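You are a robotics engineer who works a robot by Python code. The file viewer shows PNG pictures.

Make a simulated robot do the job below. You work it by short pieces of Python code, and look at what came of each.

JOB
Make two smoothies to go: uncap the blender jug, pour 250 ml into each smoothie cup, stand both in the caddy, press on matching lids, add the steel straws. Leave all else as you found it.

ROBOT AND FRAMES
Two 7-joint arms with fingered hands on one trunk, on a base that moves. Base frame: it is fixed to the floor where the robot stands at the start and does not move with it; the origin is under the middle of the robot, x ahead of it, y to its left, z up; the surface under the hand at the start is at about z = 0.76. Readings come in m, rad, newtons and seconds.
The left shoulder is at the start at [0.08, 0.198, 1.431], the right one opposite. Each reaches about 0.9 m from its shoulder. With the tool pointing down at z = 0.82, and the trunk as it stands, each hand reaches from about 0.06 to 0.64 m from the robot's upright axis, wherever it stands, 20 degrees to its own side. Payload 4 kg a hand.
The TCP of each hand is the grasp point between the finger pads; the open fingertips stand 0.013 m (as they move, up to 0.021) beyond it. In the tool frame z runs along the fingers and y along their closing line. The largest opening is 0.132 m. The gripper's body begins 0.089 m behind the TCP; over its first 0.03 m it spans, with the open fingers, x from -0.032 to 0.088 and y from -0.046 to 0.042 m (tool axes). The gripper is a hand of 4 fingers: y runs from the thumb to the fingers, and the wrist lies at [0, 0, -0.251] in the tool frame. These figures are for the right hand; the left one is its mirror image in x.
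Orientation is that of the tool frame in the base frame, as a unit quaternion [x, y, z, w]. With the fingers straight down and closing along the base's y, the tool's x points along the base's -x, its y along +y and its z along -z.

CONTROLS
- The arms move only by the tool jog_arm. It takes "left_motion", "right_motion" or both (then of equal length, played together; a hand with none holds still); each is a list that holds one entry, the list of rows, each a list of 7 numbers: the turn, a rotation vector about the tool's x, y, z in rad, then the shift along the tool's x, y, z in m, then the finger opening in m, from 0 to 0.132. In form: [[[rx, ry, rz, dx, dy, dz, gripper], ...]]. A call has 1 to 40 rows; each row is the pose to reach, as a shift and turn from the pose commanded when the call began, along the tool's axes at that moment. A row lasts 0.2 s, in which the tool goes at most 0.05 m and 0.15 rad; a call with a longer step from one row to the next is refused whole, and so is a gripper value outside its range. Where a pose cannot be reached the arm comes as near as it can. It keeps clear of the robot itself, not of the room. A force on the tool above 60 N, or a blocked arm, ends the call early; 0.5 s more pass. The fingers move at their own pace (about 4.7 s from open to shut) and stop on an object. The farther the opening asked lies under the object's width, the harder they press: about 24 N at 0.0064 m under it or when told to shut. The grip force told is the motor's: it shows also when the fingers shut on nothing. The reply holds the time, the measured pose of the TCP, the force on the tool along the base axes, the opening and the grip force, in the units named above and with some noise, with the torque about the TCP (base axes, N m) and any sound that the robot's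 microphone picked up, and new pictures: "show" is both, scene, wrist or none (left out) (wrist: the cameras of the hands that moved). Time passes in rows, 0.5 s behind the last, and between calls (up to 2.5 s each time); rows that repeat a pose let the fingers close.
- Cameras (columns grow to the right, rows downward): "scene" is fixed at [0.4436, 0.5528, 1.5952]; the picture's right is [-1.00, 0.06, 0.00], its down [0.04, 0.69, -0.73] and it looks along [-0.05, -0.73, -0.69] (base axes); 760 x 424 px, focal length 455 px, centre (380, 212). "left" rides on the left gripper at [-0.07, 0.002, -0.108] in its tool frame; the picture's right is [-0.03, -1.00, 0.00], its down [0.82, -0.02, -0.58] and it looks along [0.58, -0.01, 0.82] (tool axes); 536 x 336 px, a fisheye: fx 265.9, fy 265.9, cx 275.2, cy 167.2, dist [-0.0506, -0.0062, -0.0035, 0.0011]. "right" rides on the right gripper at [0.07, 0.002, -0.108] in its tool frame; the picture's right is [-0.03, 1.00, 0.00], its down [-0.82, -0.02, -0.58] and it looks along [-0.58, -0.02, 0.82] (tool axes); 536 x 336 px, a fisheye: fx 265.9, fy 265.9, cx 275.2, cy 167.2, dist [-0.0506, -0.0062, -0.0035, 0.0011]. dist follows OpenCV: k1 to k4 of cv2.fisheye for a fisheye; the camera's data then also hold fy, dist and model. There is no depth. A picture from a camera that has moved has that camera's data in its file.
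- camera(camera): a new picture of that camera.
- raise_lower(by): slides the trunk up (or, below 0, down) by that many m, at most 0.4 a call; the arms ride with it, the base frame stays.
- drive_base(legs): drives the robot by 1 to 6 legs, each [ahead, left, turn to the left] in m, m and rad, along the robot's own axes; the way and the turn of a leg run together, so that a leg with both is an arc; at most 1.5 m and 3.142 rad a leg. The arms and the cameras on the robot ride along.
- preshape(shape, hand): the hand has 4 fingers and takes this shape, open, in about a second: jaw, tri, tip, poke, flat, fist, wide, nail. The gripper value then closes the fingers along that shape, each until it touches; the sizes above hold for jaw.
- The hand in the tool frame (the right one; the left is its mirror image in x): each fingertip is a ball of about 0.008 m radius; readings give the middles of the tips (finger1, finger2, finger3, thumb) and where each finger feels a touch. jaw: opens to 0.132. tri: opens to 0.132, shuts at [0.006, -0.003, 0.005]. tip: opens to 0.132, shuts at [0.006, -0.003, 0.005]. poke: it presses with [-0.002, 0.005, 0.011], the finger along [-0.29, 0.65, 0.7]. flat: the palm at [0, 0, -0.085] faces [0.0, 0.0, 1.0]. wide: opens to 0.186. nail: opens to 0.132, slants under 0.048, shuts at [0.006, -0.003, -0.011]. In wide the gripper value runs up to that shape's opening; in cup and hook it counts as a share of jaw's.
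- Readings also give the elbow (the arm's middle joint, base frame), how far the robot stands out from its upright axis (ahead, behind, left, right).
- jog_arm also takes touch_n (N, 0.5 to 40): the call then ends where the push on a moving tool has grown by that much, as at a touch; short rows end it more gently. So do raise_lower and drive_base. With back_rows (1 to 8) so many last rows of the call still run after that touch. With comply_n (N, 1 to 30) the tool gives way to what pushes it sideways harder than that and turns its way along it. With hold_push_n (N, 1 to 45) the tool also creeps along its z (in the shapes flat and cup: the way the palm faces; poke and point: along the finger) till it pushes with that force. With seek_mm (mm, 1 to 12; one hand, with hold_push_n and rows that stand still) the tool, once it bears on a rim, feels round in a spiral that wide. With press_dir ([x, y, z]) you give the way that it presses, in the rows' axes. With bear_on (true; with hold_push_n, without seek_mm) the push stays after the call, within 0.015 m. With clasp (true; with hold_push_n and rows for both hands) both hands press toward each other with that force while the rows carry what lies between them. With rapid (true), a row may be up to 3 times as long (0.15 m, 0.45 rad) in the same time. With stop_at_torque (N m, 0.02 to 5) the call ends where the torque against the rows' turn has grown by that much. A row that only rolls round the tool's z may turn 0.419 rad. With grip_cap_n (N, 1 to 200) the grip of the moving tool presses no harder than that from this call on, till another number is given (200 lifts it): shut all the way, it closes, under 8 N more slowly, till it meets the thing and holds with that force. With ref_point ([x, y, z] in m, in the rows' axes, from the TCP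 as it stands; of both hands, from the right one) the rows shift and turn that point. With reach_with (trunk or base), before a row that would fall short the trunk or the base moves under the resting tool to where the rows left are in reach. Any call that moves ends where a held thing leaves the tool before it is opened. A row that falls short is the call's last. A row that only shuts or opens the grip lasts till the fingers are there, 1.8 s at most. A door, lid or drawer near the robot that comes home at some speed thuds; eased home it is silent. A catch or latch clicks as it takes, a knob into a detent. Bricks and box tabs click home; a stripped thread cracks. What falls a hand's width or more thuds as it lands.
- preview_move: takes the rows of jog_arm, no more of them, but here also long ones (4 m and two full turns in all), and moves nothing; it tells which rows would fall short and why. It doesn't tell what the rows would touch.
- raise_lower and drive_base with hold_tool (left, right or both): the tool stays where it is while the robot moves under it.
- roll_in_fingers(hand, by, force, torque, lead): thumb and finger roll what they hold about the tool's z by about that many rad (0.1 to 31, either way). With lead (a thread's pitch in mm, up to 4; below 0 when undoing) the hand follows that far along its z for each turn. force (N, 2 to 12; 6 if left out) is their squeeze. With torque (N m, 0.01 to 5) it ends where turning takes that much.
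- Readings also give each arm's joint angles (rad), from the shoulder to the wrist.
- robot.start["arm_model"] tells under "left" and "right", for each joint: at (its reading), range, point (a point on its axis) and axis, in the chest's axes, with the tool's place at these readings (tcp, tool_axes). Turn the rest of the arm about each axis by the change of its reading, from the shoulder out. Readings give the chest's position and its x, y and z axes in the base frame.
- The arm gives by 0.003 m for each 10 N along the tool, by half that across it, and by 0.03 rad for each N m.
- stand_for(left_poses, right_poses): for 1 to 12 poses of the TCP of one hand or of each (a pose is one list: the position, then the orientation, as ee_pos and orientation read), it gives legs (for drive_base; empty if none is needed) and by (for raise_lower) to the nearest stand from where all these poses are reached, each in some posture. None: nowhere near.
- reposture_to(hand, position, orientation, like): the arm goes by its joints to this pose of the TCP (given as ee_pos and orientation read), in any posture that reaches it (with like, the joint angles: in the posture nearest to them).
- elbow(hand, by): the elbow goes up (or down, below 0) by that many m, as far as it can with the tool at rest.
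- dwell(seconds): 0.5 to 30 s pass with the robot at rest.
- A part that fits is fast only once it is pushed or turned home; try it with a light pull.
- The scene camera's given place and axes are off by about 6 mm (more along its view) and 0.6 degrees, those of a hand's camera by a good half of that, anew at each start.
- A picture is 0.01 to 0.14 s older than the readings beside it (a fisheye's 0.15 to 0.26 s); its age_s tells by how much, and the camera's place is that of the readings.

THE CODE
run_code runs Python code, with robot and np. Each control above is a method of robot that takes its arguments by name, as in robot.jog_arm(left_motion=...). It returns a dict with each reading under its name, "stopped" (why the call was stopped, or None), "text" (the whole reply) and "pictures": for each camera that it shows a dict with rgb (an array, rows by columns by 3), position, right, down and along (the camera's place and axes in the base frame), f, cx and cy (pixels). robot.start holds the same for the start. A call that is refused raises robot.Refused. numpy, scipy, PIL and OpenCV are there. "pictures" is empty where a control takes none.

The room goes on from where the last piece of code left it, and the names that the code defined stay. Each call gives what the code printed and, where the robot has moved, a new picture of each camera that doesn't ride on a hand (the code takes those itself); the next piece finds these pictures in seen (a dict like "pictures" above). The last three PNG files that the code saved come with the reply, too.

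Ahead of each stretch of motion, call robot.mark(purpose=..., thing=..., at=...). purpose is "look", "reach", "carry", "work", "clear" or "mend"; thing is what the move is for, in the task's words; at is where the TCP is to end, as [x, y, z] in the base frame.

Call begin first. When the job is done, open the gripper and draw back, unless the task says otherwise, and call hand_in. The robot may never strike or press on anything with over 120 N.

Request:
begin()

```text
The code runs in /workdir/runs/start0.
t: 0.0
left_ee_pos: [0.3485, 0.3099, 0.9621]
left_orientation: [0.0, 1.0, -0.001, -0.001]
left_ft_force: [-0.7, -0.3, 0.3]
left_wrist_torque: [0.0, 0.04, -0.01]
left_width: 0.1318
left_gripper_force: 0.0
left_shape: jaw
left_fingertips: [[-0.018, 0.0741, 0.0048], [0.018, 0.0734, 0.0049], [0.0182, -0.0742, 0.0048], [-0.0177, -0.0739, 0.0048]]
left_joint angles: [0.398, -0.698, 1.084, 1.484, 2.244, 2.384, -2.868]
left_elbow: [0.0692, 0.1934, 1.1597]
right_ee_pos: [0.3184, -0.3313, 0.9643]
right_orientation: [0.0, 1.0, 0.0, 0.001]
right_ft_force: [-1.1, -0.1, 0.0]
right_wrist_torque: [-0.02, -0.01, 0.0]
right_width: 0.132
right_gripper_force: 0.1
right_shape: jaw
right_fingertips: [[0.0176, 0.0743, 0.0047], [-0.0173, 0.074, 0.0043], [-0.0182, -0.0735, 0.0043], [0.0185, -0.0738, 0.0052]]
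right_joint angles: [0.515, -0.738, 1.031, 1.59, 0.915, -2.407, -1.173]
right_elbow: [0.0535, -0.1822, 1.1542]
trunk travel left (down, up): [-0.84, 0.0]
robot x, y, heading: [0.0001, 0.0043, -0.002]
stands out: [0.444, 0.275, 0.393, 0.414]
chest position: [0.0009, -0.0005, 1.4304]
chest axes: [[1.0, 0.0, -0.0008], [0.0, 1.0, 0.0], [0.0008, 0.0, 1.0]]
at 0 s; pictures: scene
```

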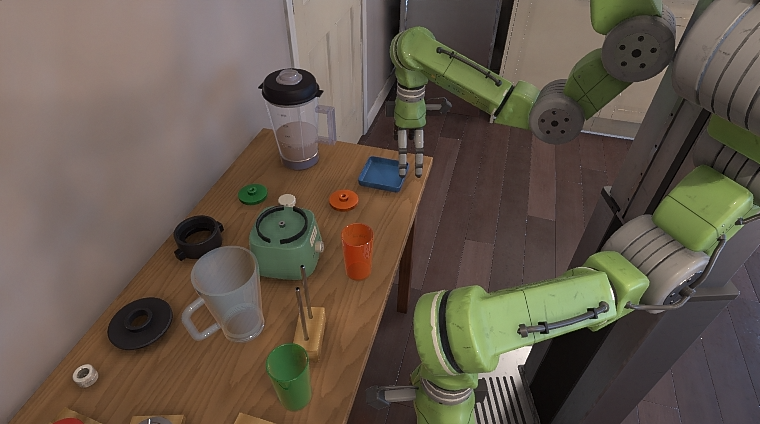

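```python
from PIL import Image
import cv2
print(robot.start.keys())
def save(p,name,scale=2,crop=None):
    im=Image.fromarray(p['rgb'] if isinstance(p,dict) else p)
    if crop: im=im.crop(crop)
    im=im.resize((int(im.width*scale),int(im.height*scale)),Image.LANCZOS)
    im.save(name)
P={}
for c in ['scene','left','right']:
    r=robot.camera(camera=c)
    p=r['pictures'][c]; P[c]=p
    print(c,{k:v for k,v in p.items() if k!='rgb'})
    save(p,c+'.png',2.4)
print(robot.start['arm_model'])
```

```text
dict_keys(['stopped', 'text', 't', 'left_ee_pos', 'left_orientation', 'left_ft_force', 'left_wrist_torque', 'left_width', 'left_gripper_force', 'left_shape', 'left_fingertips', 'left_joint angles', 'left_elbow', 'right_ee_pos', 'right_orientation', 'right_ft_force', 'right_wrist_torque', 'right_width', 'right_gripper_force', 'right_shape', 'right_fingertips', 'right_joint angles', 'right_elbow', 'trunk travel left (down, up)', 'robot x, y, heading', 'stands out', 'chest position', 'chest axes', 'pictures', 'arm_model'])
scene {'position': array([0.4436, 0.5528, 1.5952]), 'right': array([-0.998 ,  0.0638,  0.    ]), 'down': array([ 0.0438,  0.6852, -0.7271]), 'along': array([-0.0464, -0.7256, -0.6866]), 'f': 455.0, 'cx': 380.0, 'cy': 212.0, 'age_s': 0.04}
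left {'position': array([0.4192, 0.3116, 1.0708]), 'right': array([ 2.460e-02, -9.997e-01,  7.000e-04]), 'down': array([-0.8151, -0.0197,  0.5791]), 'along': array([-0.5789, -0.0149, -0.8153]), 'f': 265.9, 'cx': 275.2, 'cy': 167.2, 'fy': 265.9, 'dist': array([-0.0506, -0.0062, -0.0035,  0.0011]), 'model': 'fisheye', 'age_s': 0.2}
right {'position': array([ 0.2467, -0.3283,  1.072 ]), 'right': array([ 2.530e-02,  9.997e-01, -9.000e-04]), 'down': array([ 0.8165, -0.0201,  0.577 ]), 'along': array([ 0.5768, -0.0154, -0.8168]), 'f': 265.9, 'cx': 275.2, 'cy': 167.2, 'fy': 265.9, 'dist': array([-0.0506, -0.0062, -0.0035,  0.0011]), 'model': 'fisheye', 'age_s': 0.231}
{'left': {'at': [0.39776, -0.69883, 1.08455, 1.48318, 2.24397, 2.38377, -2.86688], 'range': [[-1.8675, 1.8675], [-1.15192, 2.16421], [-0.45379, 1.65806], [0.03491, 2.56563], [-2.86234, 2.86234], [-2.86234, 2.86234], [-3.00197, 3.00197]], 'point': [[0.0788, 0.1976, 0.1002], [0.0789, 0.1976, 0.0002], [-0.0206, 0.1557, -0.1285], [0.0685, 0.1931, -0.2704], [0.1643, 0.2334, -0.2761], [0.3471, 0.3102, -0.215], [0.3472, 0.3101, -0.285]], 'axis': [[-0.0008, 0.0, 1.0], [0.3874, -0.9219, 0.0003], [0.3874, -0.9219, 0.0003], [0.3874, -0.9219, 0.0003], [-0.881, -0.3703, -0.2944], [-0.8336, 0.2355, 0.4996], [-0.0004, 0.0011, 1.0]], 'slides': [False, False, False, False, False, False, False], 'tcp': [0.3472, 0.3099, -0.4664], 'tool_axes': [[-1.0, 0.0002, -0.0004], [0.0002, 1.0, -0.0011], [0.0004, -0.0011, -1.0]]}, 'right': {'at': [0.51557, -0.73775, 1.03079, 1.5893, 0.91385, -2.40594, -1.17216], 'range': [[-1.8675, 1.8675], [-1.15192, 2.16421], [-0.45379, 1.65806], [0.03491, 2.56563], [-2.86234, 2.86234], [-2.86234, 2.86234], [-3.00197, 3.00197]], 'point': [[0.0788, -0.1975, 0.1003], [0.0789, -0.1975, 0.0002], [-0.0193, -0.1418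, -0.1242], [0.053, -0.1827, -0.2745], [0.1435, -0.234, -0.2788], [0.3153, -0.3314, -0.2151], [0.3154, -0.3314, -0.2851]], 'axis': [[0.0008, 0.0, -1.0], [-0.493, -0.87, -0.0004], [-0.493, -0.87, -0.0004], [-0.493, -0.87, -0.0004], [0.8279, -0.4693, 0.3071], [0.3367, -0.7985, -0.4991], [0.0011, -0.0008, -1.0]], 'slides': [False, False, False, False, False, False, False], 'tcp': [0.3156, -0.3316, -0.4664], 'tool_axes': [[-1.0, 0.0, -0.0011], [0.0, 1.0, -0.0008], [0.0011, -0.0008, -1.0]]}}
at 0 s; pictures: scene.png, left.png, right.png
```

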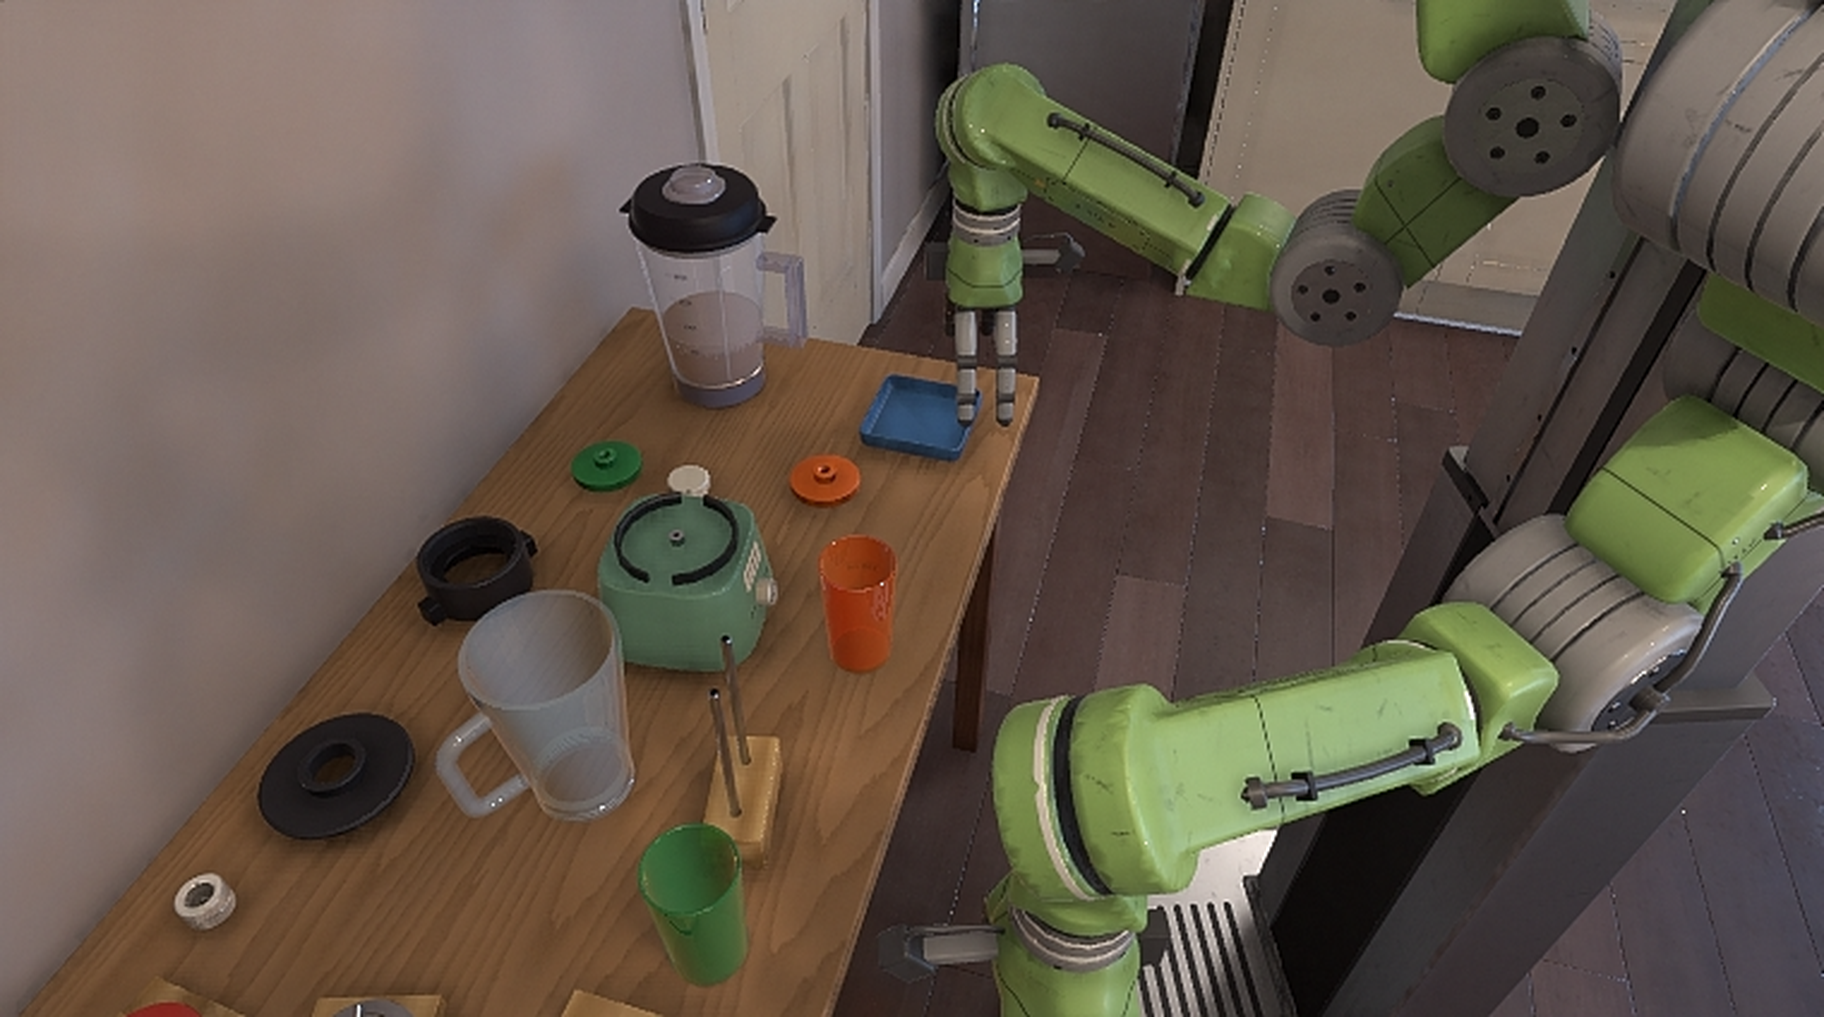

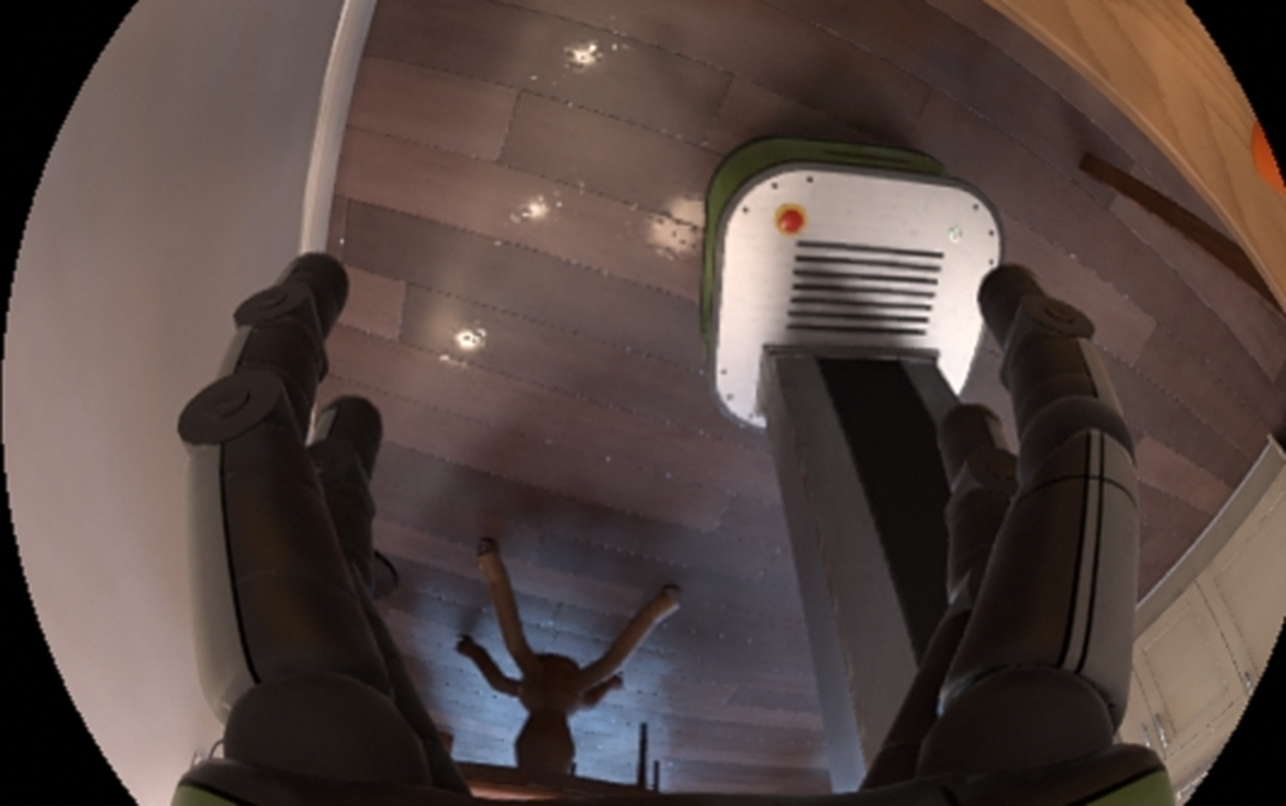

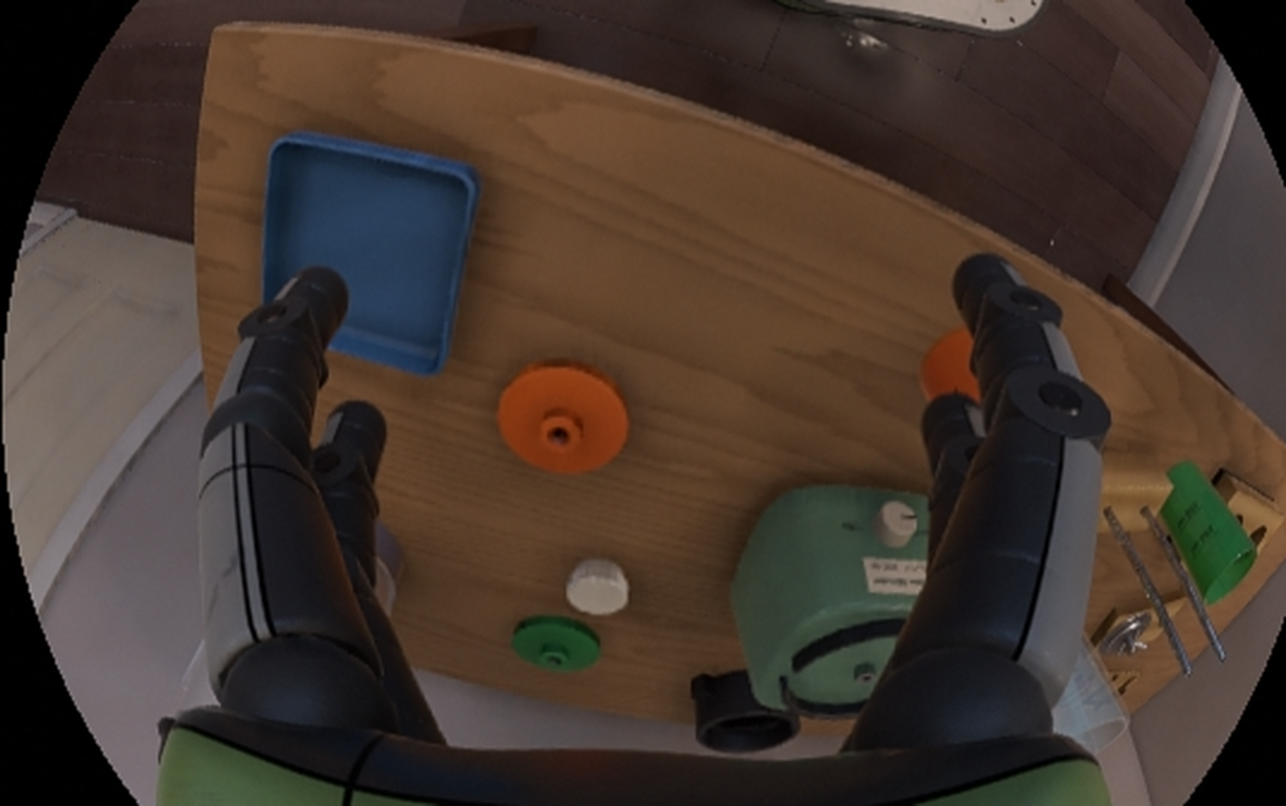

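```python
from scipy.spatial.transform import Rotation as Rot
from scipy.optimize import least_squares
np.set_printoptions(precision=4,suppress=True,linewidth=150)
def camR(p):
    R=np.array([p['right'],p['down'],p['along']]).T
    u,s,vt=np.linalg.svd(R); return u@vt
def ray(p,u,v):
    x=(u-p['cx'])/p['f']; y=(v-p['cy'])/p.get('fy',p['f'])
    if p.get('model')=='fisheye':
        k=p['dist']; td=np.hypot(x,y); t=td
        for i in range(30):
            f=t*(1+k[0]*t**2+k[1]*t**4+k[2]*t**6+k[3]*t**8)-td
            df=1+3*k[0]*t**2+5*k[1]*t**4+7*k[2]*t**6+9*k[3]*t**8
            t-=f/df
        d=np.array([np.sin(t)*x/max(td,1e-9),np.sin(t)*y/max(td,1e-9),np.cos(t)])
    else:
        d=np.array([x,y,1.]); d/=np.linalg.norm(d)
    return camR(p)@d
def proj(p,X):
    X=np.atleast_2d(X); c=(X-p['position'])@camR(p)
    if p.get('model')=='fisheye':
        k=p['dist']; r=np.hypot(c[:,0],c[:,1]); t=np.arctan2(r,c[:,2])
        td=t*(1+k[0]*t**2+k[1]*t**4+k[2]*t**6+k[3]*t**8)
        s=td/np.maximum(r,1e-9)
        o=np.c_[p['cx']+p['f']*s*c[:,0],p['cy']+p.get('fy',p['f'])*s*c[:,1]]
    else:
        o=np.c_[p['cx']+p['f']*c[:,0]/c[:,2],p['cy']+p['f']*c[:,1]/c[:,2]]
    return o
def onz(p,u,v,z):
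    d=ray(p,u,v); return p['position']+d*(z-p['position'][2])/d[2]
def tri(*obs):
    A=np.zeros((3,3));b=np.zeros(3)
    for p,u,v in obs:
        d=ray(p,u,v);M=np.eye(3)-np.outer(d,d);A+=M;b+=M@p['position']
    X=np.linalg.solve(A,b)
    return X,[np.round(proj(p,X)[0]-[u,v],1) for p,u,v in obs]
S=P['scene'];Rr=P['right']
def s24(u,v): return ((u+.5)/2.4-.5,(v+.5)/2.4-.5)
print('orange lid hole',tri((S,*s24(824,469)),(Rr,*s24(560,435))))
print('green lid hole',tri((S,*s24(604,453)),(Rr,*s24(555,660))))
print('white cap',tri((S,*s24(688,476)),(Rr,*s24(598,593))))
print('table corner',tri((S,*s24(1039,378)),(Rr,*s24(213,27))))
print('straw1',tri((S,*s24(726,639)),(Rr,*s24(1187,671))))
print('straw2',tri((S,*s24(714,693)),(Rr,*s24(1221,658))))
print('drive',tri((S,*s24(676,536)),(Rr,*s24(866,676))))
for n,uv in dict(corner=(1039,378),corner2=(633,308),edge=(833,1015),edge2=(25,1015),jug=(720,385),ocup=(860,645),gcup=(708,950),tray1=(889,378),tray2=(861,440),tray3=(957,458),jar=(585,780),ring=(478,585),lid=(337,780),nut=(206,905),w1=(575,993),w2=(380,1005),w3=(160,985)).items():
    print(n,onz(S,*s24(*uv),0.76))
save(S,'a.png',7,(230,55,400,215))
save(Rr,'b.png',8,(430,170,536,325))
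save(S,'c.png',5,(30,260,360,424))
```

```text
orange lid hole (array([ 0.4852, -0.3967,  0.7671]), [array([-0., -0.]), array([ 0. , -0.1])])
green lid hole (array([ 0.7401, -0.4364,  0.7718]), [array([-0.1, -0.2]), array([ 0.1, -0.2])])
white cap (array([ 0.6384, -0.3876,  0.7718]), [array([0.2, 0.3]), array([-0.3,  0.4])])
table corner (array([ 0.1942, -0.6225,  0.7151]), [array([1.3, 0.2]), array([-0.3,  2.3])])
straw1 (array([0.5511, 0.013 , 0.96  ]), [array([-0.6, -0.5]), array([ 0.4, -0.8])])
straw2 (array([0.5567, 0.0637, 0.9609]), [array([-0.7, -0.6]), array([ 0.4, -0.8])])
drive (array([ 0.6219, -0.1983,  0.8652]), [array([-0.4, -0.6]), array([ 0.5, -0.8])])
corner [ 0.2106 -0.5636  0.76  ]
corner2 [ 0.7477 -0.7601  0.76  ]
edge [0.4817 0.2156 0.76  ]
edge2 [1.0845 0.1771 0.76  ]
jug [ 0.6162 -0.5747  0.76  ]
ocup [ 0.4513 -0.1392  0.76  ]
gcup [0.5786 0.1597 0.76  ]
tray1 [ 0.4018 -0.5758  0.76  ]
tray2 [ 0.4411 -0.4545  0.76  ]
tray3 [ 0.3297 -0.4143  0.76  ]
jar [ 0.698  -0.0013  0.76  ]
ring [ 0.8447 -0.2447  0.76  ]
lid [ 0.9164 -0.0153  0.76  ]
nut [0.9846 0.0967 0.76  ]
w1 [0.6768 0.1868 0.76  ]
w2 [0.8218 0.1865 0.76  ]
w3 [0.9936 0.1605 0.76  ]
at 0 s; pictures: a.png, b.png, c.png
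```

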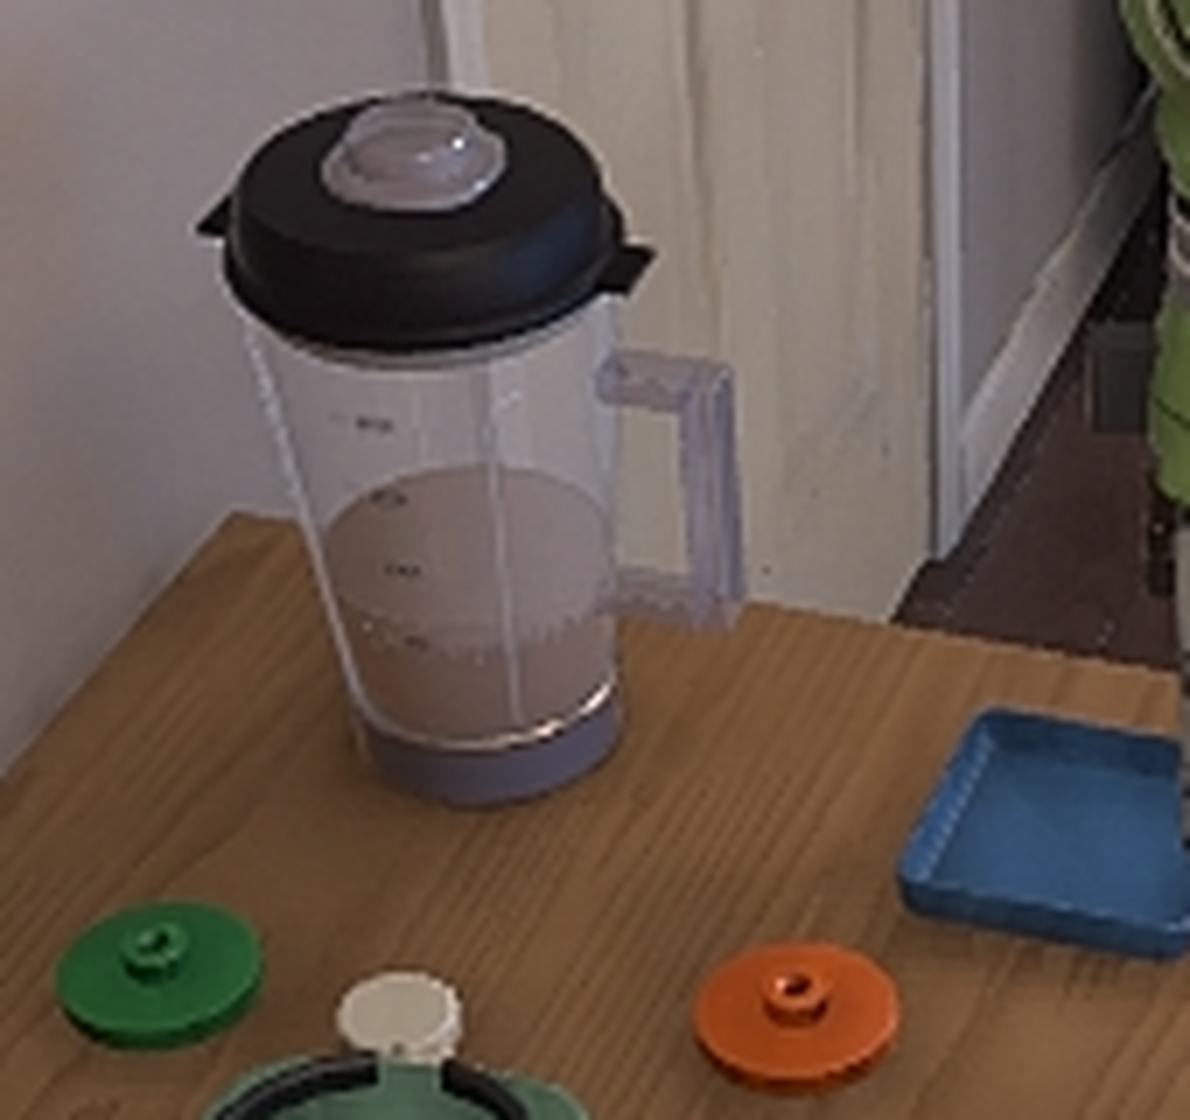

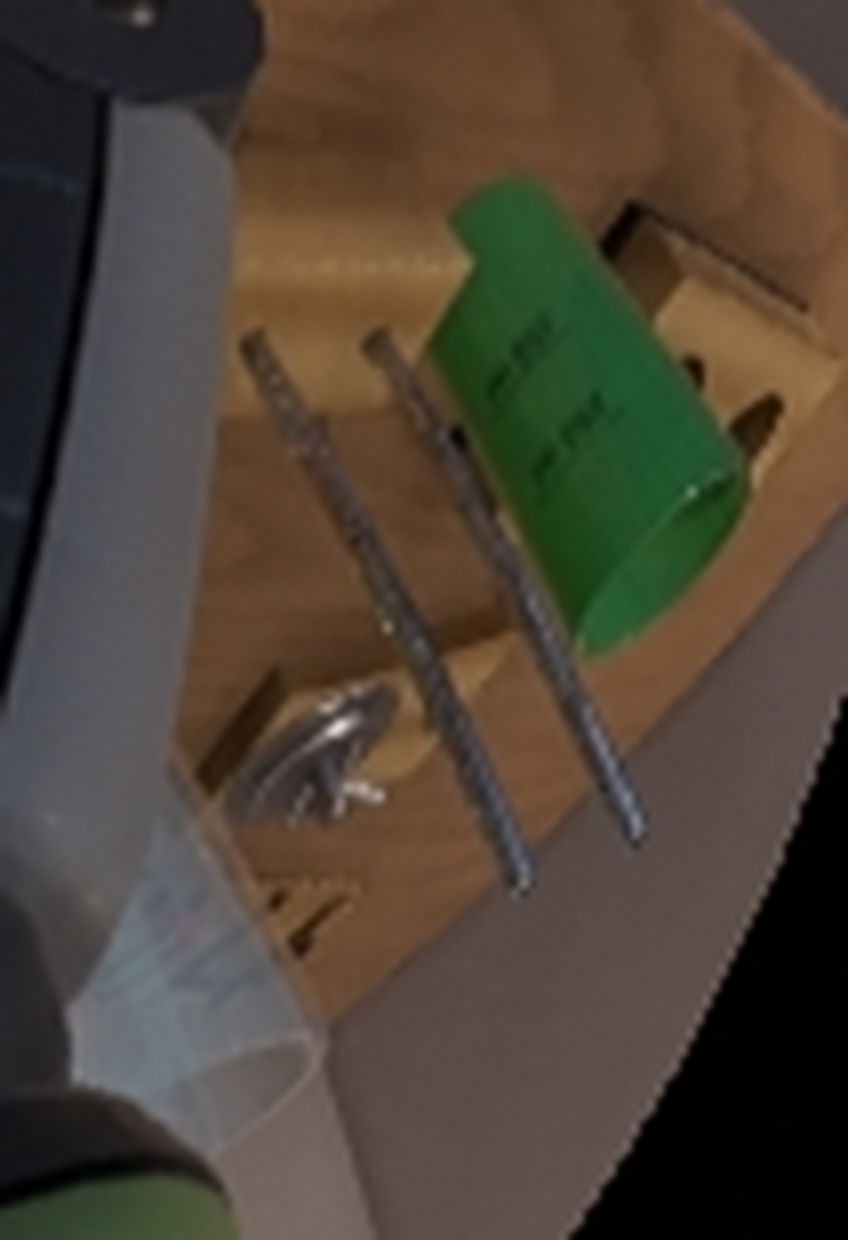

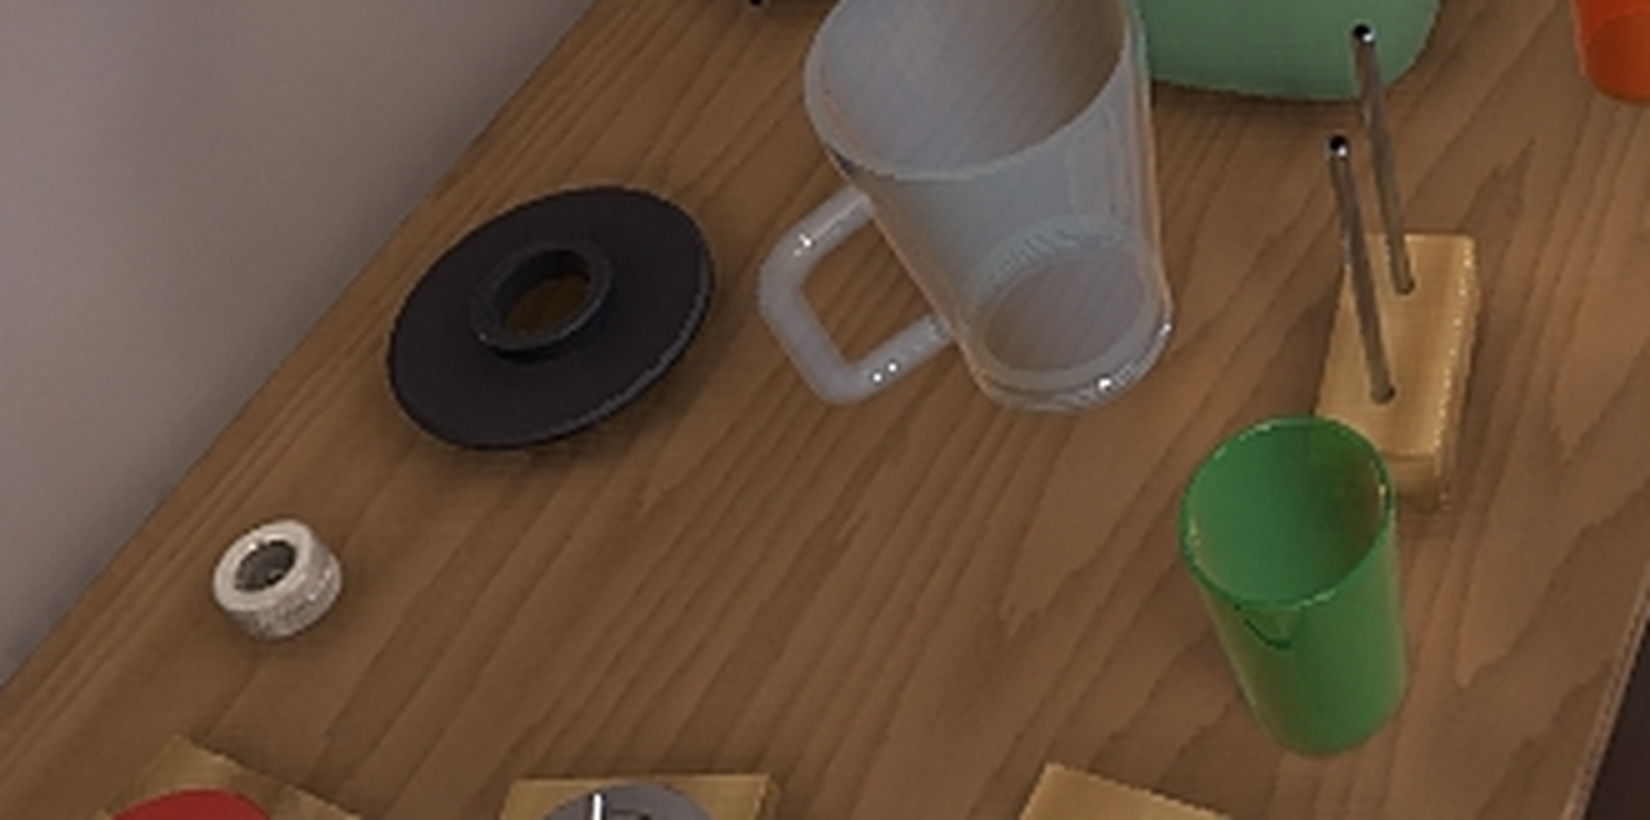

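```python
def shot(c,n=6):
    ps=[robot.camera(camera=c)['pictures'][c] for i in range(n)]
    p=dict(ps[-1]); p['rgb']=np.clip(np.mean([q['rgb'].astype(float) for q in ps],0)+.5,0,255).astype(np.uint8)
    for k in ['position','right','down','along']: p[k]=np.mean([q[k] for q in ps],0)
    return p
from PIL import ImageDraw
def view(p,name,crop=None,scale=4,pts=None,grid=True,gain=1.0,step=10,gamma=1.0):
    a=p['rgb'] if isinstance(p,dict) else p
    a=np.clip(255*(a/255.*gain)**gamma,0,255).astype(np.uint8)
    if crop is None: crop=(0,0,a.shape[1],a.shape[0])
    im=Image.fromarray(a).crop(crop); im=im.resize((int(im.width*scale),int(im.height*scale)),Image.BICUBIC)
    d=ImageDraw.Draw(im)
    T=lambda u,v:((u-crop[0]+.5)*scale,(v-crop[1]+.5)*scale)
    if grid:
        for u in range((crop[0]//step+1)*step,crop[2],step):
            x,_=T(u,0); d.line([(x,0),(x,8)],fill=(255,255,0)); d.text((x-8,9),str(u),fill=(255,255,0))
            for v in range((crop[1]//step+1)*step,crop[3],step):
                _,y=T(u,v); d.point((x,y),fill=(255,255,0))
        for v in range((crop[1]//step+1)*step,crop[3],step):
            _,y=T(0,v); d.line([(0,y),(8,y)],fill=(255,255,0)); d.text((10,y-5),str(v),fill=(255,255,0))
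    if pts is not None:
        cols=[(0,255,255),(255,0,255),(255,255,0),(255,0,0),(255,255,255),(0,0,255)]
        for i,X in enumerate(pts):
            X=np.atleast_2d(X)
            uv=proj(p,X) if X.shape[1]==3 else X
            for u,v in uv:
                x,y=T(u,v); d.ellipse([x-1,y-1,x+1,y+1],fill=cols[i%6])
    im.save(name)
S0=shot('scene',10); R0=shot('right',10)
print(robot.camera(camera='scene')['text'])
view(S0,'a.png',(245,55,350,180),9,gain=1.3)
view(S0,'b.png',(315,175,400,290),9,gain=1.3)
view(S0,'c.png',(250,255,345,420),7,gain=1.3)
```

```text
taken
at 0 s; pictures: a.png, b.png, c.png
```

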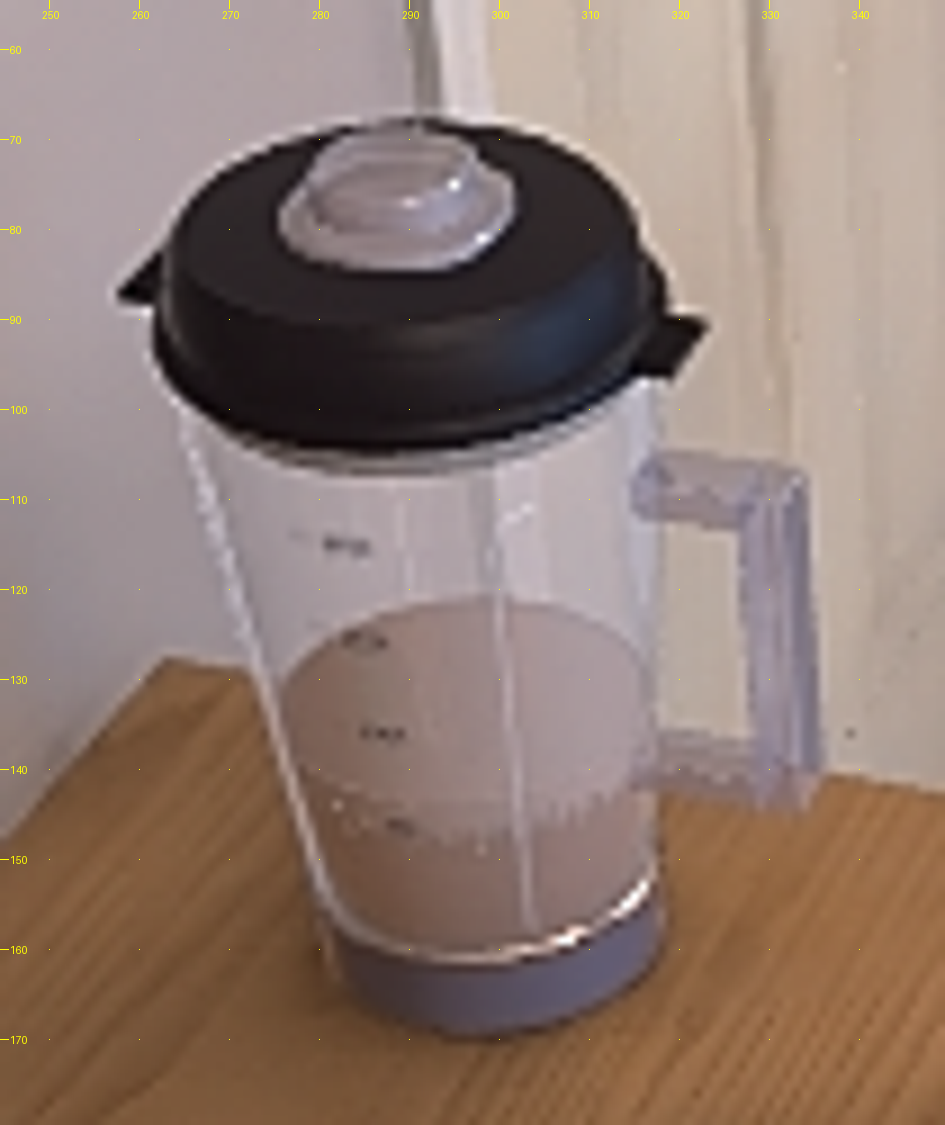

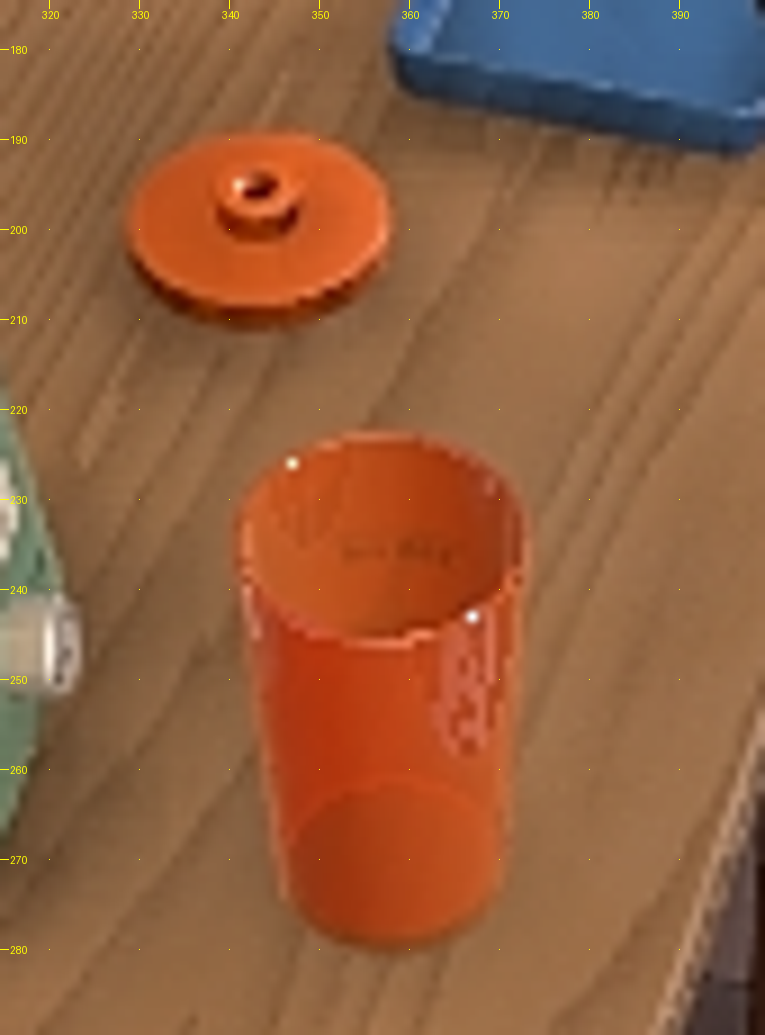

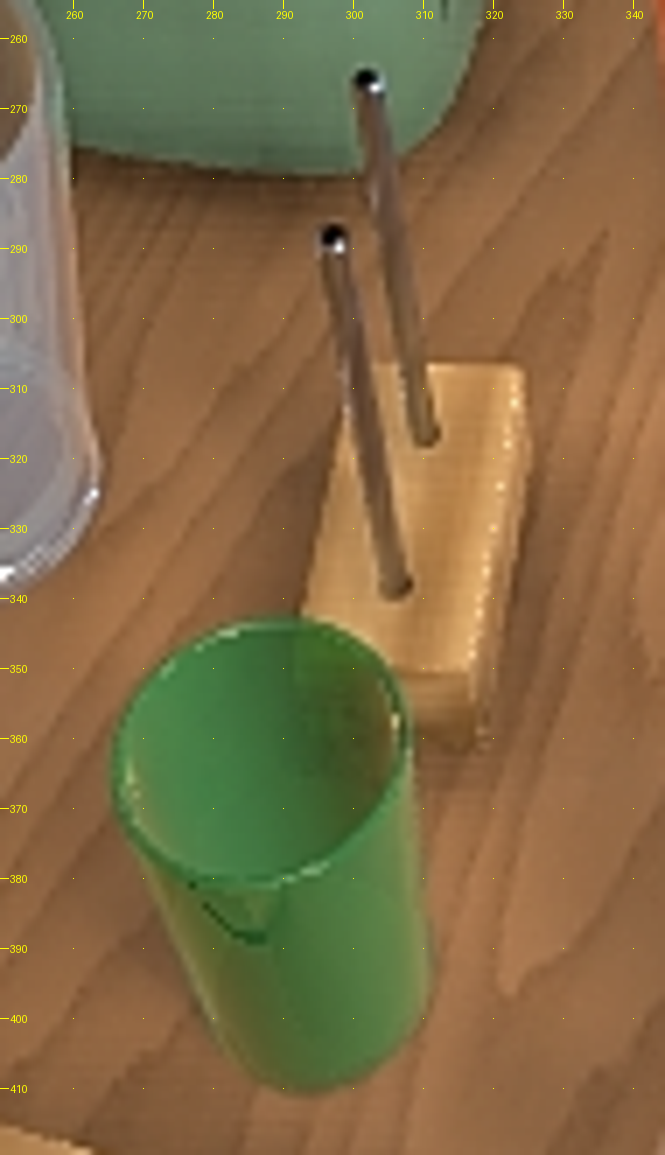

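```python
view(R0,'a.png',(195,140,280,290),7,gain=1.3)
view(R0,'b.png',(365,120,536,300),6,gain=1.4)
view(R0,'c.png',(60,0,220,310),4,gain=1.4,step=20)
```

```text
at 0 s; pictures: a.png, b.png, c.png
```

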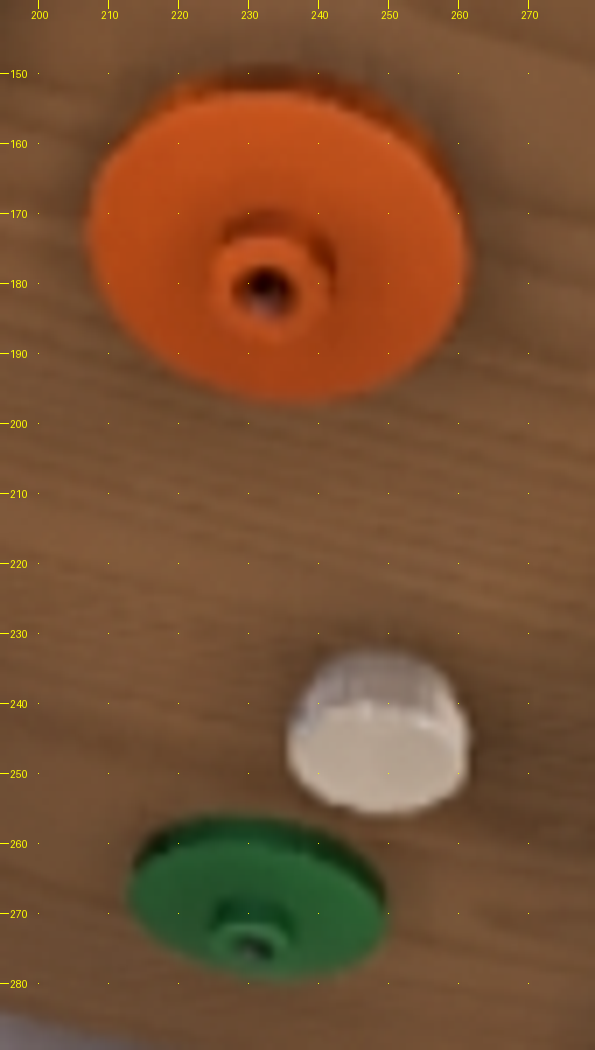

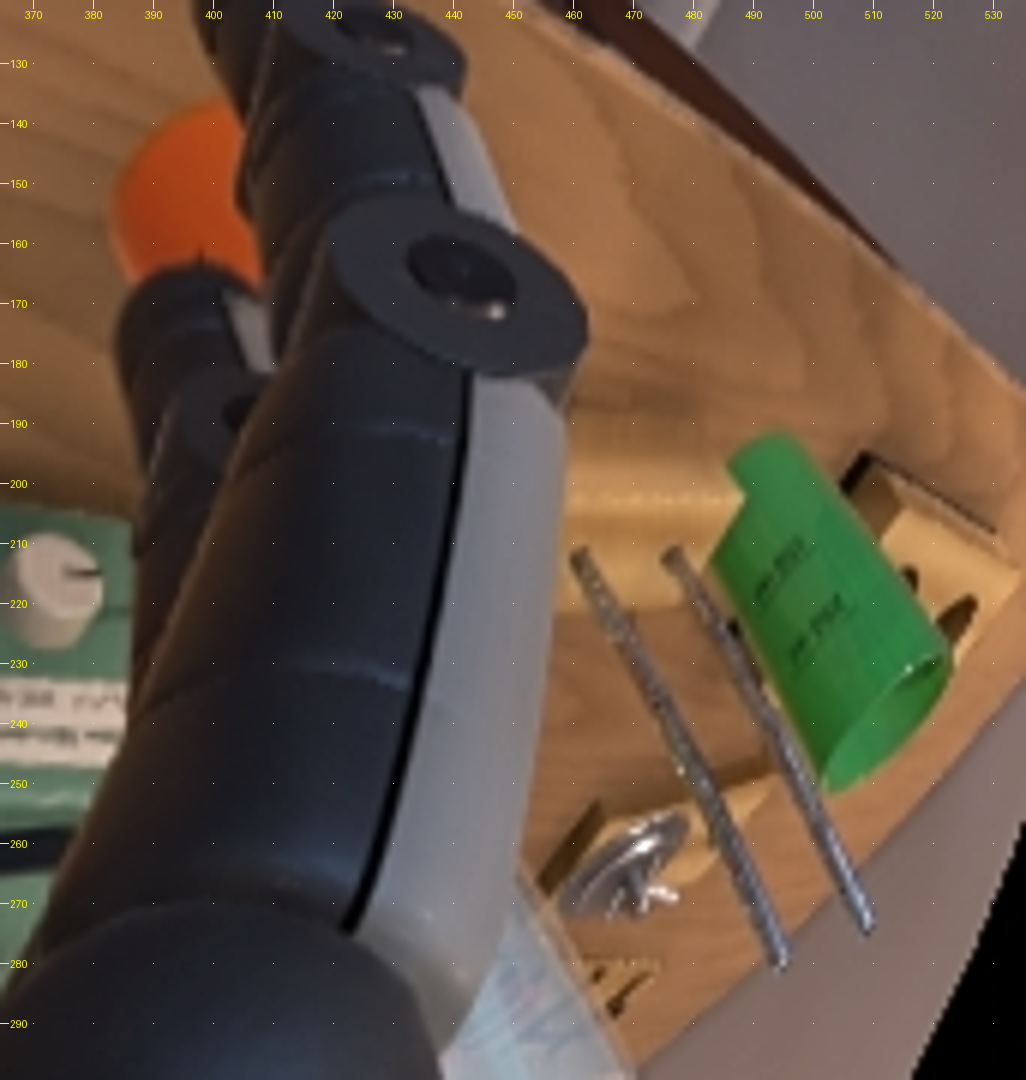

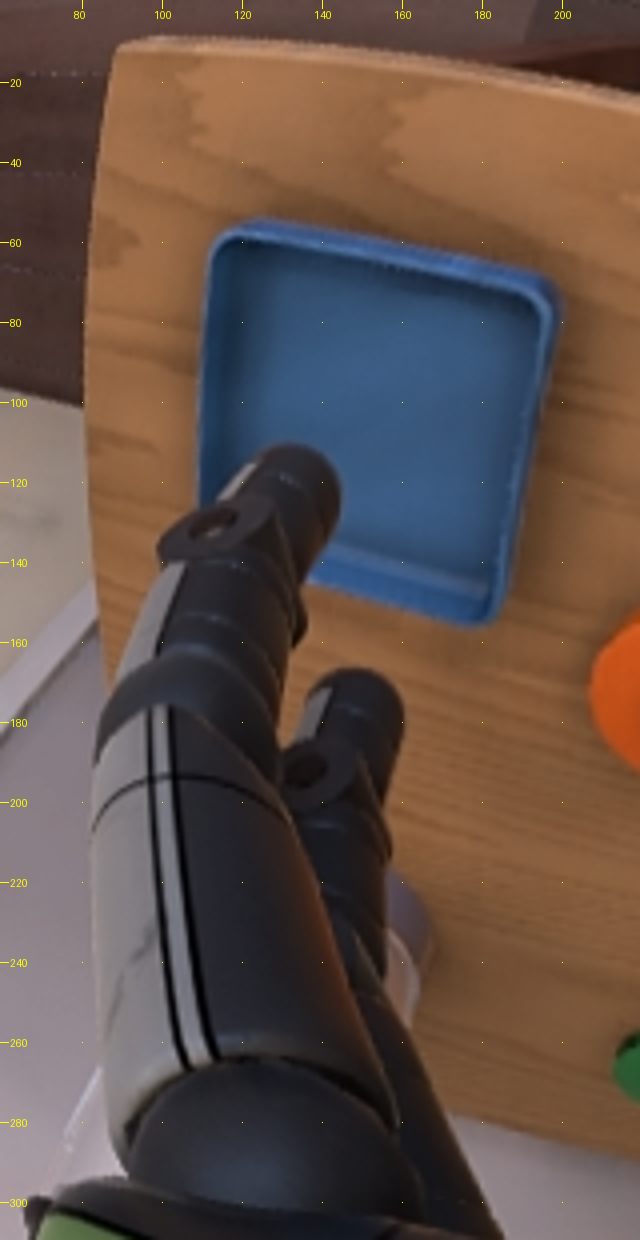

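```python
def circ(c,r,n=60):
    t=np.linspace(0,2*np.pi,n,endpoint=False); return np.c_[c[0]+r*np.cos(t),c[1]+r*np.sin(t),np.full(n,c[2])]
def Z(pts,crop,scale): return np.array([(x/scale+crop[0]-.5,y/scale+crop[1]-.5) for x,y in pts])
def cres(p,uv,c,r):
    q=proj(p,circ(c,r,720)); cc=proj(p,np.array(c))[0]
    out=[]
    for a in uv:
        d=np.linalg.norm(q-a,axis=1); i=d.argmin(); t=q[(i+1)%720]-q[i-1]; t/=np.linalg.norm(t); n=np.array([t[1],-t[0]])
        out.append((a-q[i])@n)
    return np.array(out)
def fitc(obs,x0,z=None,r=None):
    def un(x): return [x[0],x[1],x[2] if z is None else z],(x[3] if r is None else r)
    f=lambda x: np.concatenate([cres(p,uv,*un(x)) for p,uv in obs])
    s=least_squares(f,x0,x_scale=0.01,diff_step=1e-4); c,rr=un(s.x)
    return np.array(c),round(float(rr),4),round(float(np.sqrt(np.mean(s.fun**2))),2)
olS=Z([(127,215),(393,215),(260,132),(260,305),(165,155),(355,155),(165,280),(355,280)],(315,175),9)
olR=Z([(87,230),(469,260),(265,90),(300,403),(140,127),(410,140),(150,350),(420,360)],(195,140),7)
print('orange lid top',fitc([(S0,olS),(R0,olR)],[.485,-.397,.76,.04]))
print('hole',tri((S0,*Z([(256,185)],(315,175),9)[0]),(R0,*Z([(265,291)],(195,140),7)[0])))
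gS=Z([(110,770),(413,720),(280,616),(250,890),(160,670),(370,645),(150,850),(360,840)],(250,255),7)
gR=Z([(828,793),(822,765),(850,715),(910,668),(950,660),(935,712),(885,765)],(365,120),6)
print('green rim',fitc([(S0,gS),(R0,gR)],[.58,.15,.88,.04]))
print('corner',tri((S0,432.5,157.3),(R0,88,10)))
for zt in [0.74,0.75,0.76]:
    print('ZT',zt)
    gb=Z([(430,980),(415,1030),(370,1078),(310,1096),(250,1075),(222,1040)],(250,255),7)
    print('green base',fitc([(S0,gb)],[.58,.15,.75,.03],z=zt))
    ob=Z([(281,880),(300,920),(345,945),(392,952),(450,940),(490,908),(504,870)],(315,175),9)
    c,r,e=fitc([(S0,ob)],[.45,-.15,.75,.03],z=zt);print('orange base',c,r,e)
    orim=Z([(235,535),(530,535),(380,431),(385,648),(275,465),(485,462),(280,615),(490,612)],(315,175),9)
    s=least_squares(lambda x:cres(S0,orim,[x[2],c[1],x[0]],x[1]),[.88,.04,c[0]],diff_step=1e-4);print(' rim z,r,x',s.x)
    jb=Z([(340,965),(370,1005),(420,1030),(490,1040),(560,1030),(620,1000),(660,950)],(245,55),9)
    c,r,e=fitc([(S0,jb)],[.62,-.59,.75,.05],z=zt);print('jug base',c,r,e)
    jl=Z([(152,325),(170,375),(230,425),(300,447),(390,455),(480,447),(570,418),(640,368),(668,300)],(245,55),9)
    s=least_squares(lambda x:cres(S0,jl,[x[2],c[1],x[0]],x[1]),[.98,.07,c[0]],diff_step=1e-4);print(' lid lower z,r,x',s.x)
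    jq=Z([(283,700),(320,650),(400,608),(490,594),(580,612),(640,660),(400,803),(500,803),(320,775)],(245,55),9)
    s=least_squares(lambda x:cres(S0,jq,[x[2],c[1],x[0]],x[1]),[.85,.06,c[0]],diff_step=1e-4);print(' liquid z,r,x',s.x)
    jk=Z([(280,220),(310,255),(390,271),(470,255),(514,205),(490,165),(300,185)],(245,55),9)
    s=least_squares(lambda x:cres(S0,jk,[x[2],c[1],x[0]],x[1]),[1.0,.03,c[0]],diff_step=1e-4);print(' knob flange z,r,x',s.x)
    jk2=Z([(314,170),(395,127),(476,160),(400,203),(340,140),(450,192)],(245,55),9)
    s=least_squares(lambda x:cres(S0,jk2,[x[2],c[1],x[0]],x[1]),[1.0,.02,c[0]],diff_step=1e-4);print(' knob top z,r,x',s.x)
    jt=Z([(170,240),(200,190),(260,145),(330,122),(480,124),(560,150),(620,200)],(245,55),9)
    s=least_squares(lambda x:cres(S0,jt,[x[2],c[1],x[0]],x[1]),[1.0,.06,c[0]],diff_step=1e-4);print(' lid top z,r,x',s.x)
    jf=Z([(335,910),(400,950),(480,960),(570,938),(640,890)],(245,55),9)
    s=least_squares(lambda x:cres(S0,jf,[x[2],c[1],x[0]],x[1]),[.8,.05,c[0]],diff_step=1e-4);print(' floor z,r,x',s.x)
    # table edges
    print(' front S',[onz(S0,*s24(*a),zt)[:2] for a in [(1039,378),(833,1015)]],' R',[onz(R0,*a,zt)[:2] for a in [(88,10),(200,21),(500,153),(534,185)]])
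    print(' side S',[onz(S0,*s24(*a),zt)[:2] for a in [(1039,378),(633,308)]],' R',[onz(R0,*a,zt)[:2] for a in [(88,10),(80,100),(82,140)]])
```

```text
orange lid top (array([ 0.485 , -0.3968,  0.755 ]), 0.0418, 0.32)
hole (array([ 0.4856, -0.3978,  0.7666]), [array([-0.1, -0.1]), array([ 0.1, -0.2])])
green rim (array([0.5761, 0.1568, 0.8828]), 0.0358, 0.62)
corner (array([ 0.1926, -0.6264,  0.7117]), [array([1.6, 0.2]), array([-0.3,  2.9])])
ZT 0.74
green base (array([0.5799, 0.1509, 0.74  ]), 0.029, 0.09)
orange base [ 0.4515 -0.1497  0.74  ] 0.0302 0.1
 rim z,r,x [0.8662 0.0365 0.4498]
jug base [ 0.6185 -0.6078  0.74  ] 0.0557 0.16
 lid lower z,r,x [0.9755 0.0784 0.6176]
 liquid z,r,x [0.839  0.0609 0.6189]
 knob flange z,r,x [1.0122 0.0358 0.6173]
 knob top z,r,x [0.2641 1.6656 1.4366]
 lid top z,r,x [1.0093 0.0669 0.6188]
 floor z,r,x [0.774  0.056  0.6193]
 front S [array([ 0.2051, -0.5904]), array([0.4827, 0.2075])]  R [array([ 0.1922, -0.6019]), array([ 0.257 , -0.4221]), array([0.4563, 0.1376]), array([0.5637, 0.4225])]
 side S [array([ 0.2051, -0.5904]), array([ 0.755 , -0.7915])]  R [array([ 0.1922, -0.6019]), array([ 0.337 , -0.6542]), array([ 0.4125, -0.6816])]
ZT 0.75
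green base (array([0.5783, 0.1556, 0.75  ]), 0.0287, 0.09)
orange base [ 0.4514 -0.1415  0.75  ] 0.0298 0.1
 rim z,r,x [0.8747 0.0361 0.4498]
jug base [ 0.6165 -0.5942  0.75  ] 0.055 0.16
 lid lower z,r,x [0.9827 0.0774 0.6155]
 liquid z,r,x [0.8478 0.0602 0.6168]
 knob flange z,r,x [-3.0722  8.1645  0.7382]
 knob top z,r,x [0.0716 2.1031 1.6565]
 lid top z,r,x [1.0162 0.0661 0.6167]
 floor z,r,x [0.7836 0.0553 0.6173]
 front S [array([ 0.2078, -0.577 ]), array([0.4822, 0.2116])]  R [array([ 0.1938, -0.5937]), array([ 0.2567, -0.4193]), array([0.45  , 0.1235]), array([0.5542, 0.3999])]
 side S [array([ 0.2078, -0.577 ]), array([ 0.7513, -0.7758])]  R [array([ 0.1938, -0.5937]), array([ 0.3343, -0.6444]), array([ 0.4075, -0.671 ])]
ZT 0.76
green base (array([0.5768, 0.1603, 0.76  ]), 0.0283, 0.09)
orange base [ 0.4514 -0.1332  0.76  ] 0.0295 0.1
 rim z,r,x [0.8832 0.0357 0.4497]
jug base [ 0.6144 -0.5806  0.76  ] 0.0544 0.16
 lid lower z,r,x [0.99   0.0765 0.6135]
 liquid z,r,x [0.8567 0.0595 0.6148]
 knob flange z,r,x [-0.41    2.8558  0.6999]
 knob top z,r,x [0.84   0.4359 0.8227]
 lid top z,r,x [1.023  0.0653 0.6147]
 floor z,r,x [0.7932 0.0547 0.6152]
 front S [array([ 0.2106, -0.5636]), array([0.4817, 0.2156])]  R [array([ 0.1954, -0.5854]), array([ 0.2564, -0.4165]), array([0.4437, 0.1095]), array([0.5446, 0.3773])]
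 side S [array([ 0.2106, -0.5636]), array([ 0.7477, -0.7601])]  R [array([ 0.1954, -0.5854]), array([ 0.3316, -0.6345]), array([ 0.4025, -0.6604])]
at 0 s; pictures: none, as the robot has not moved
```

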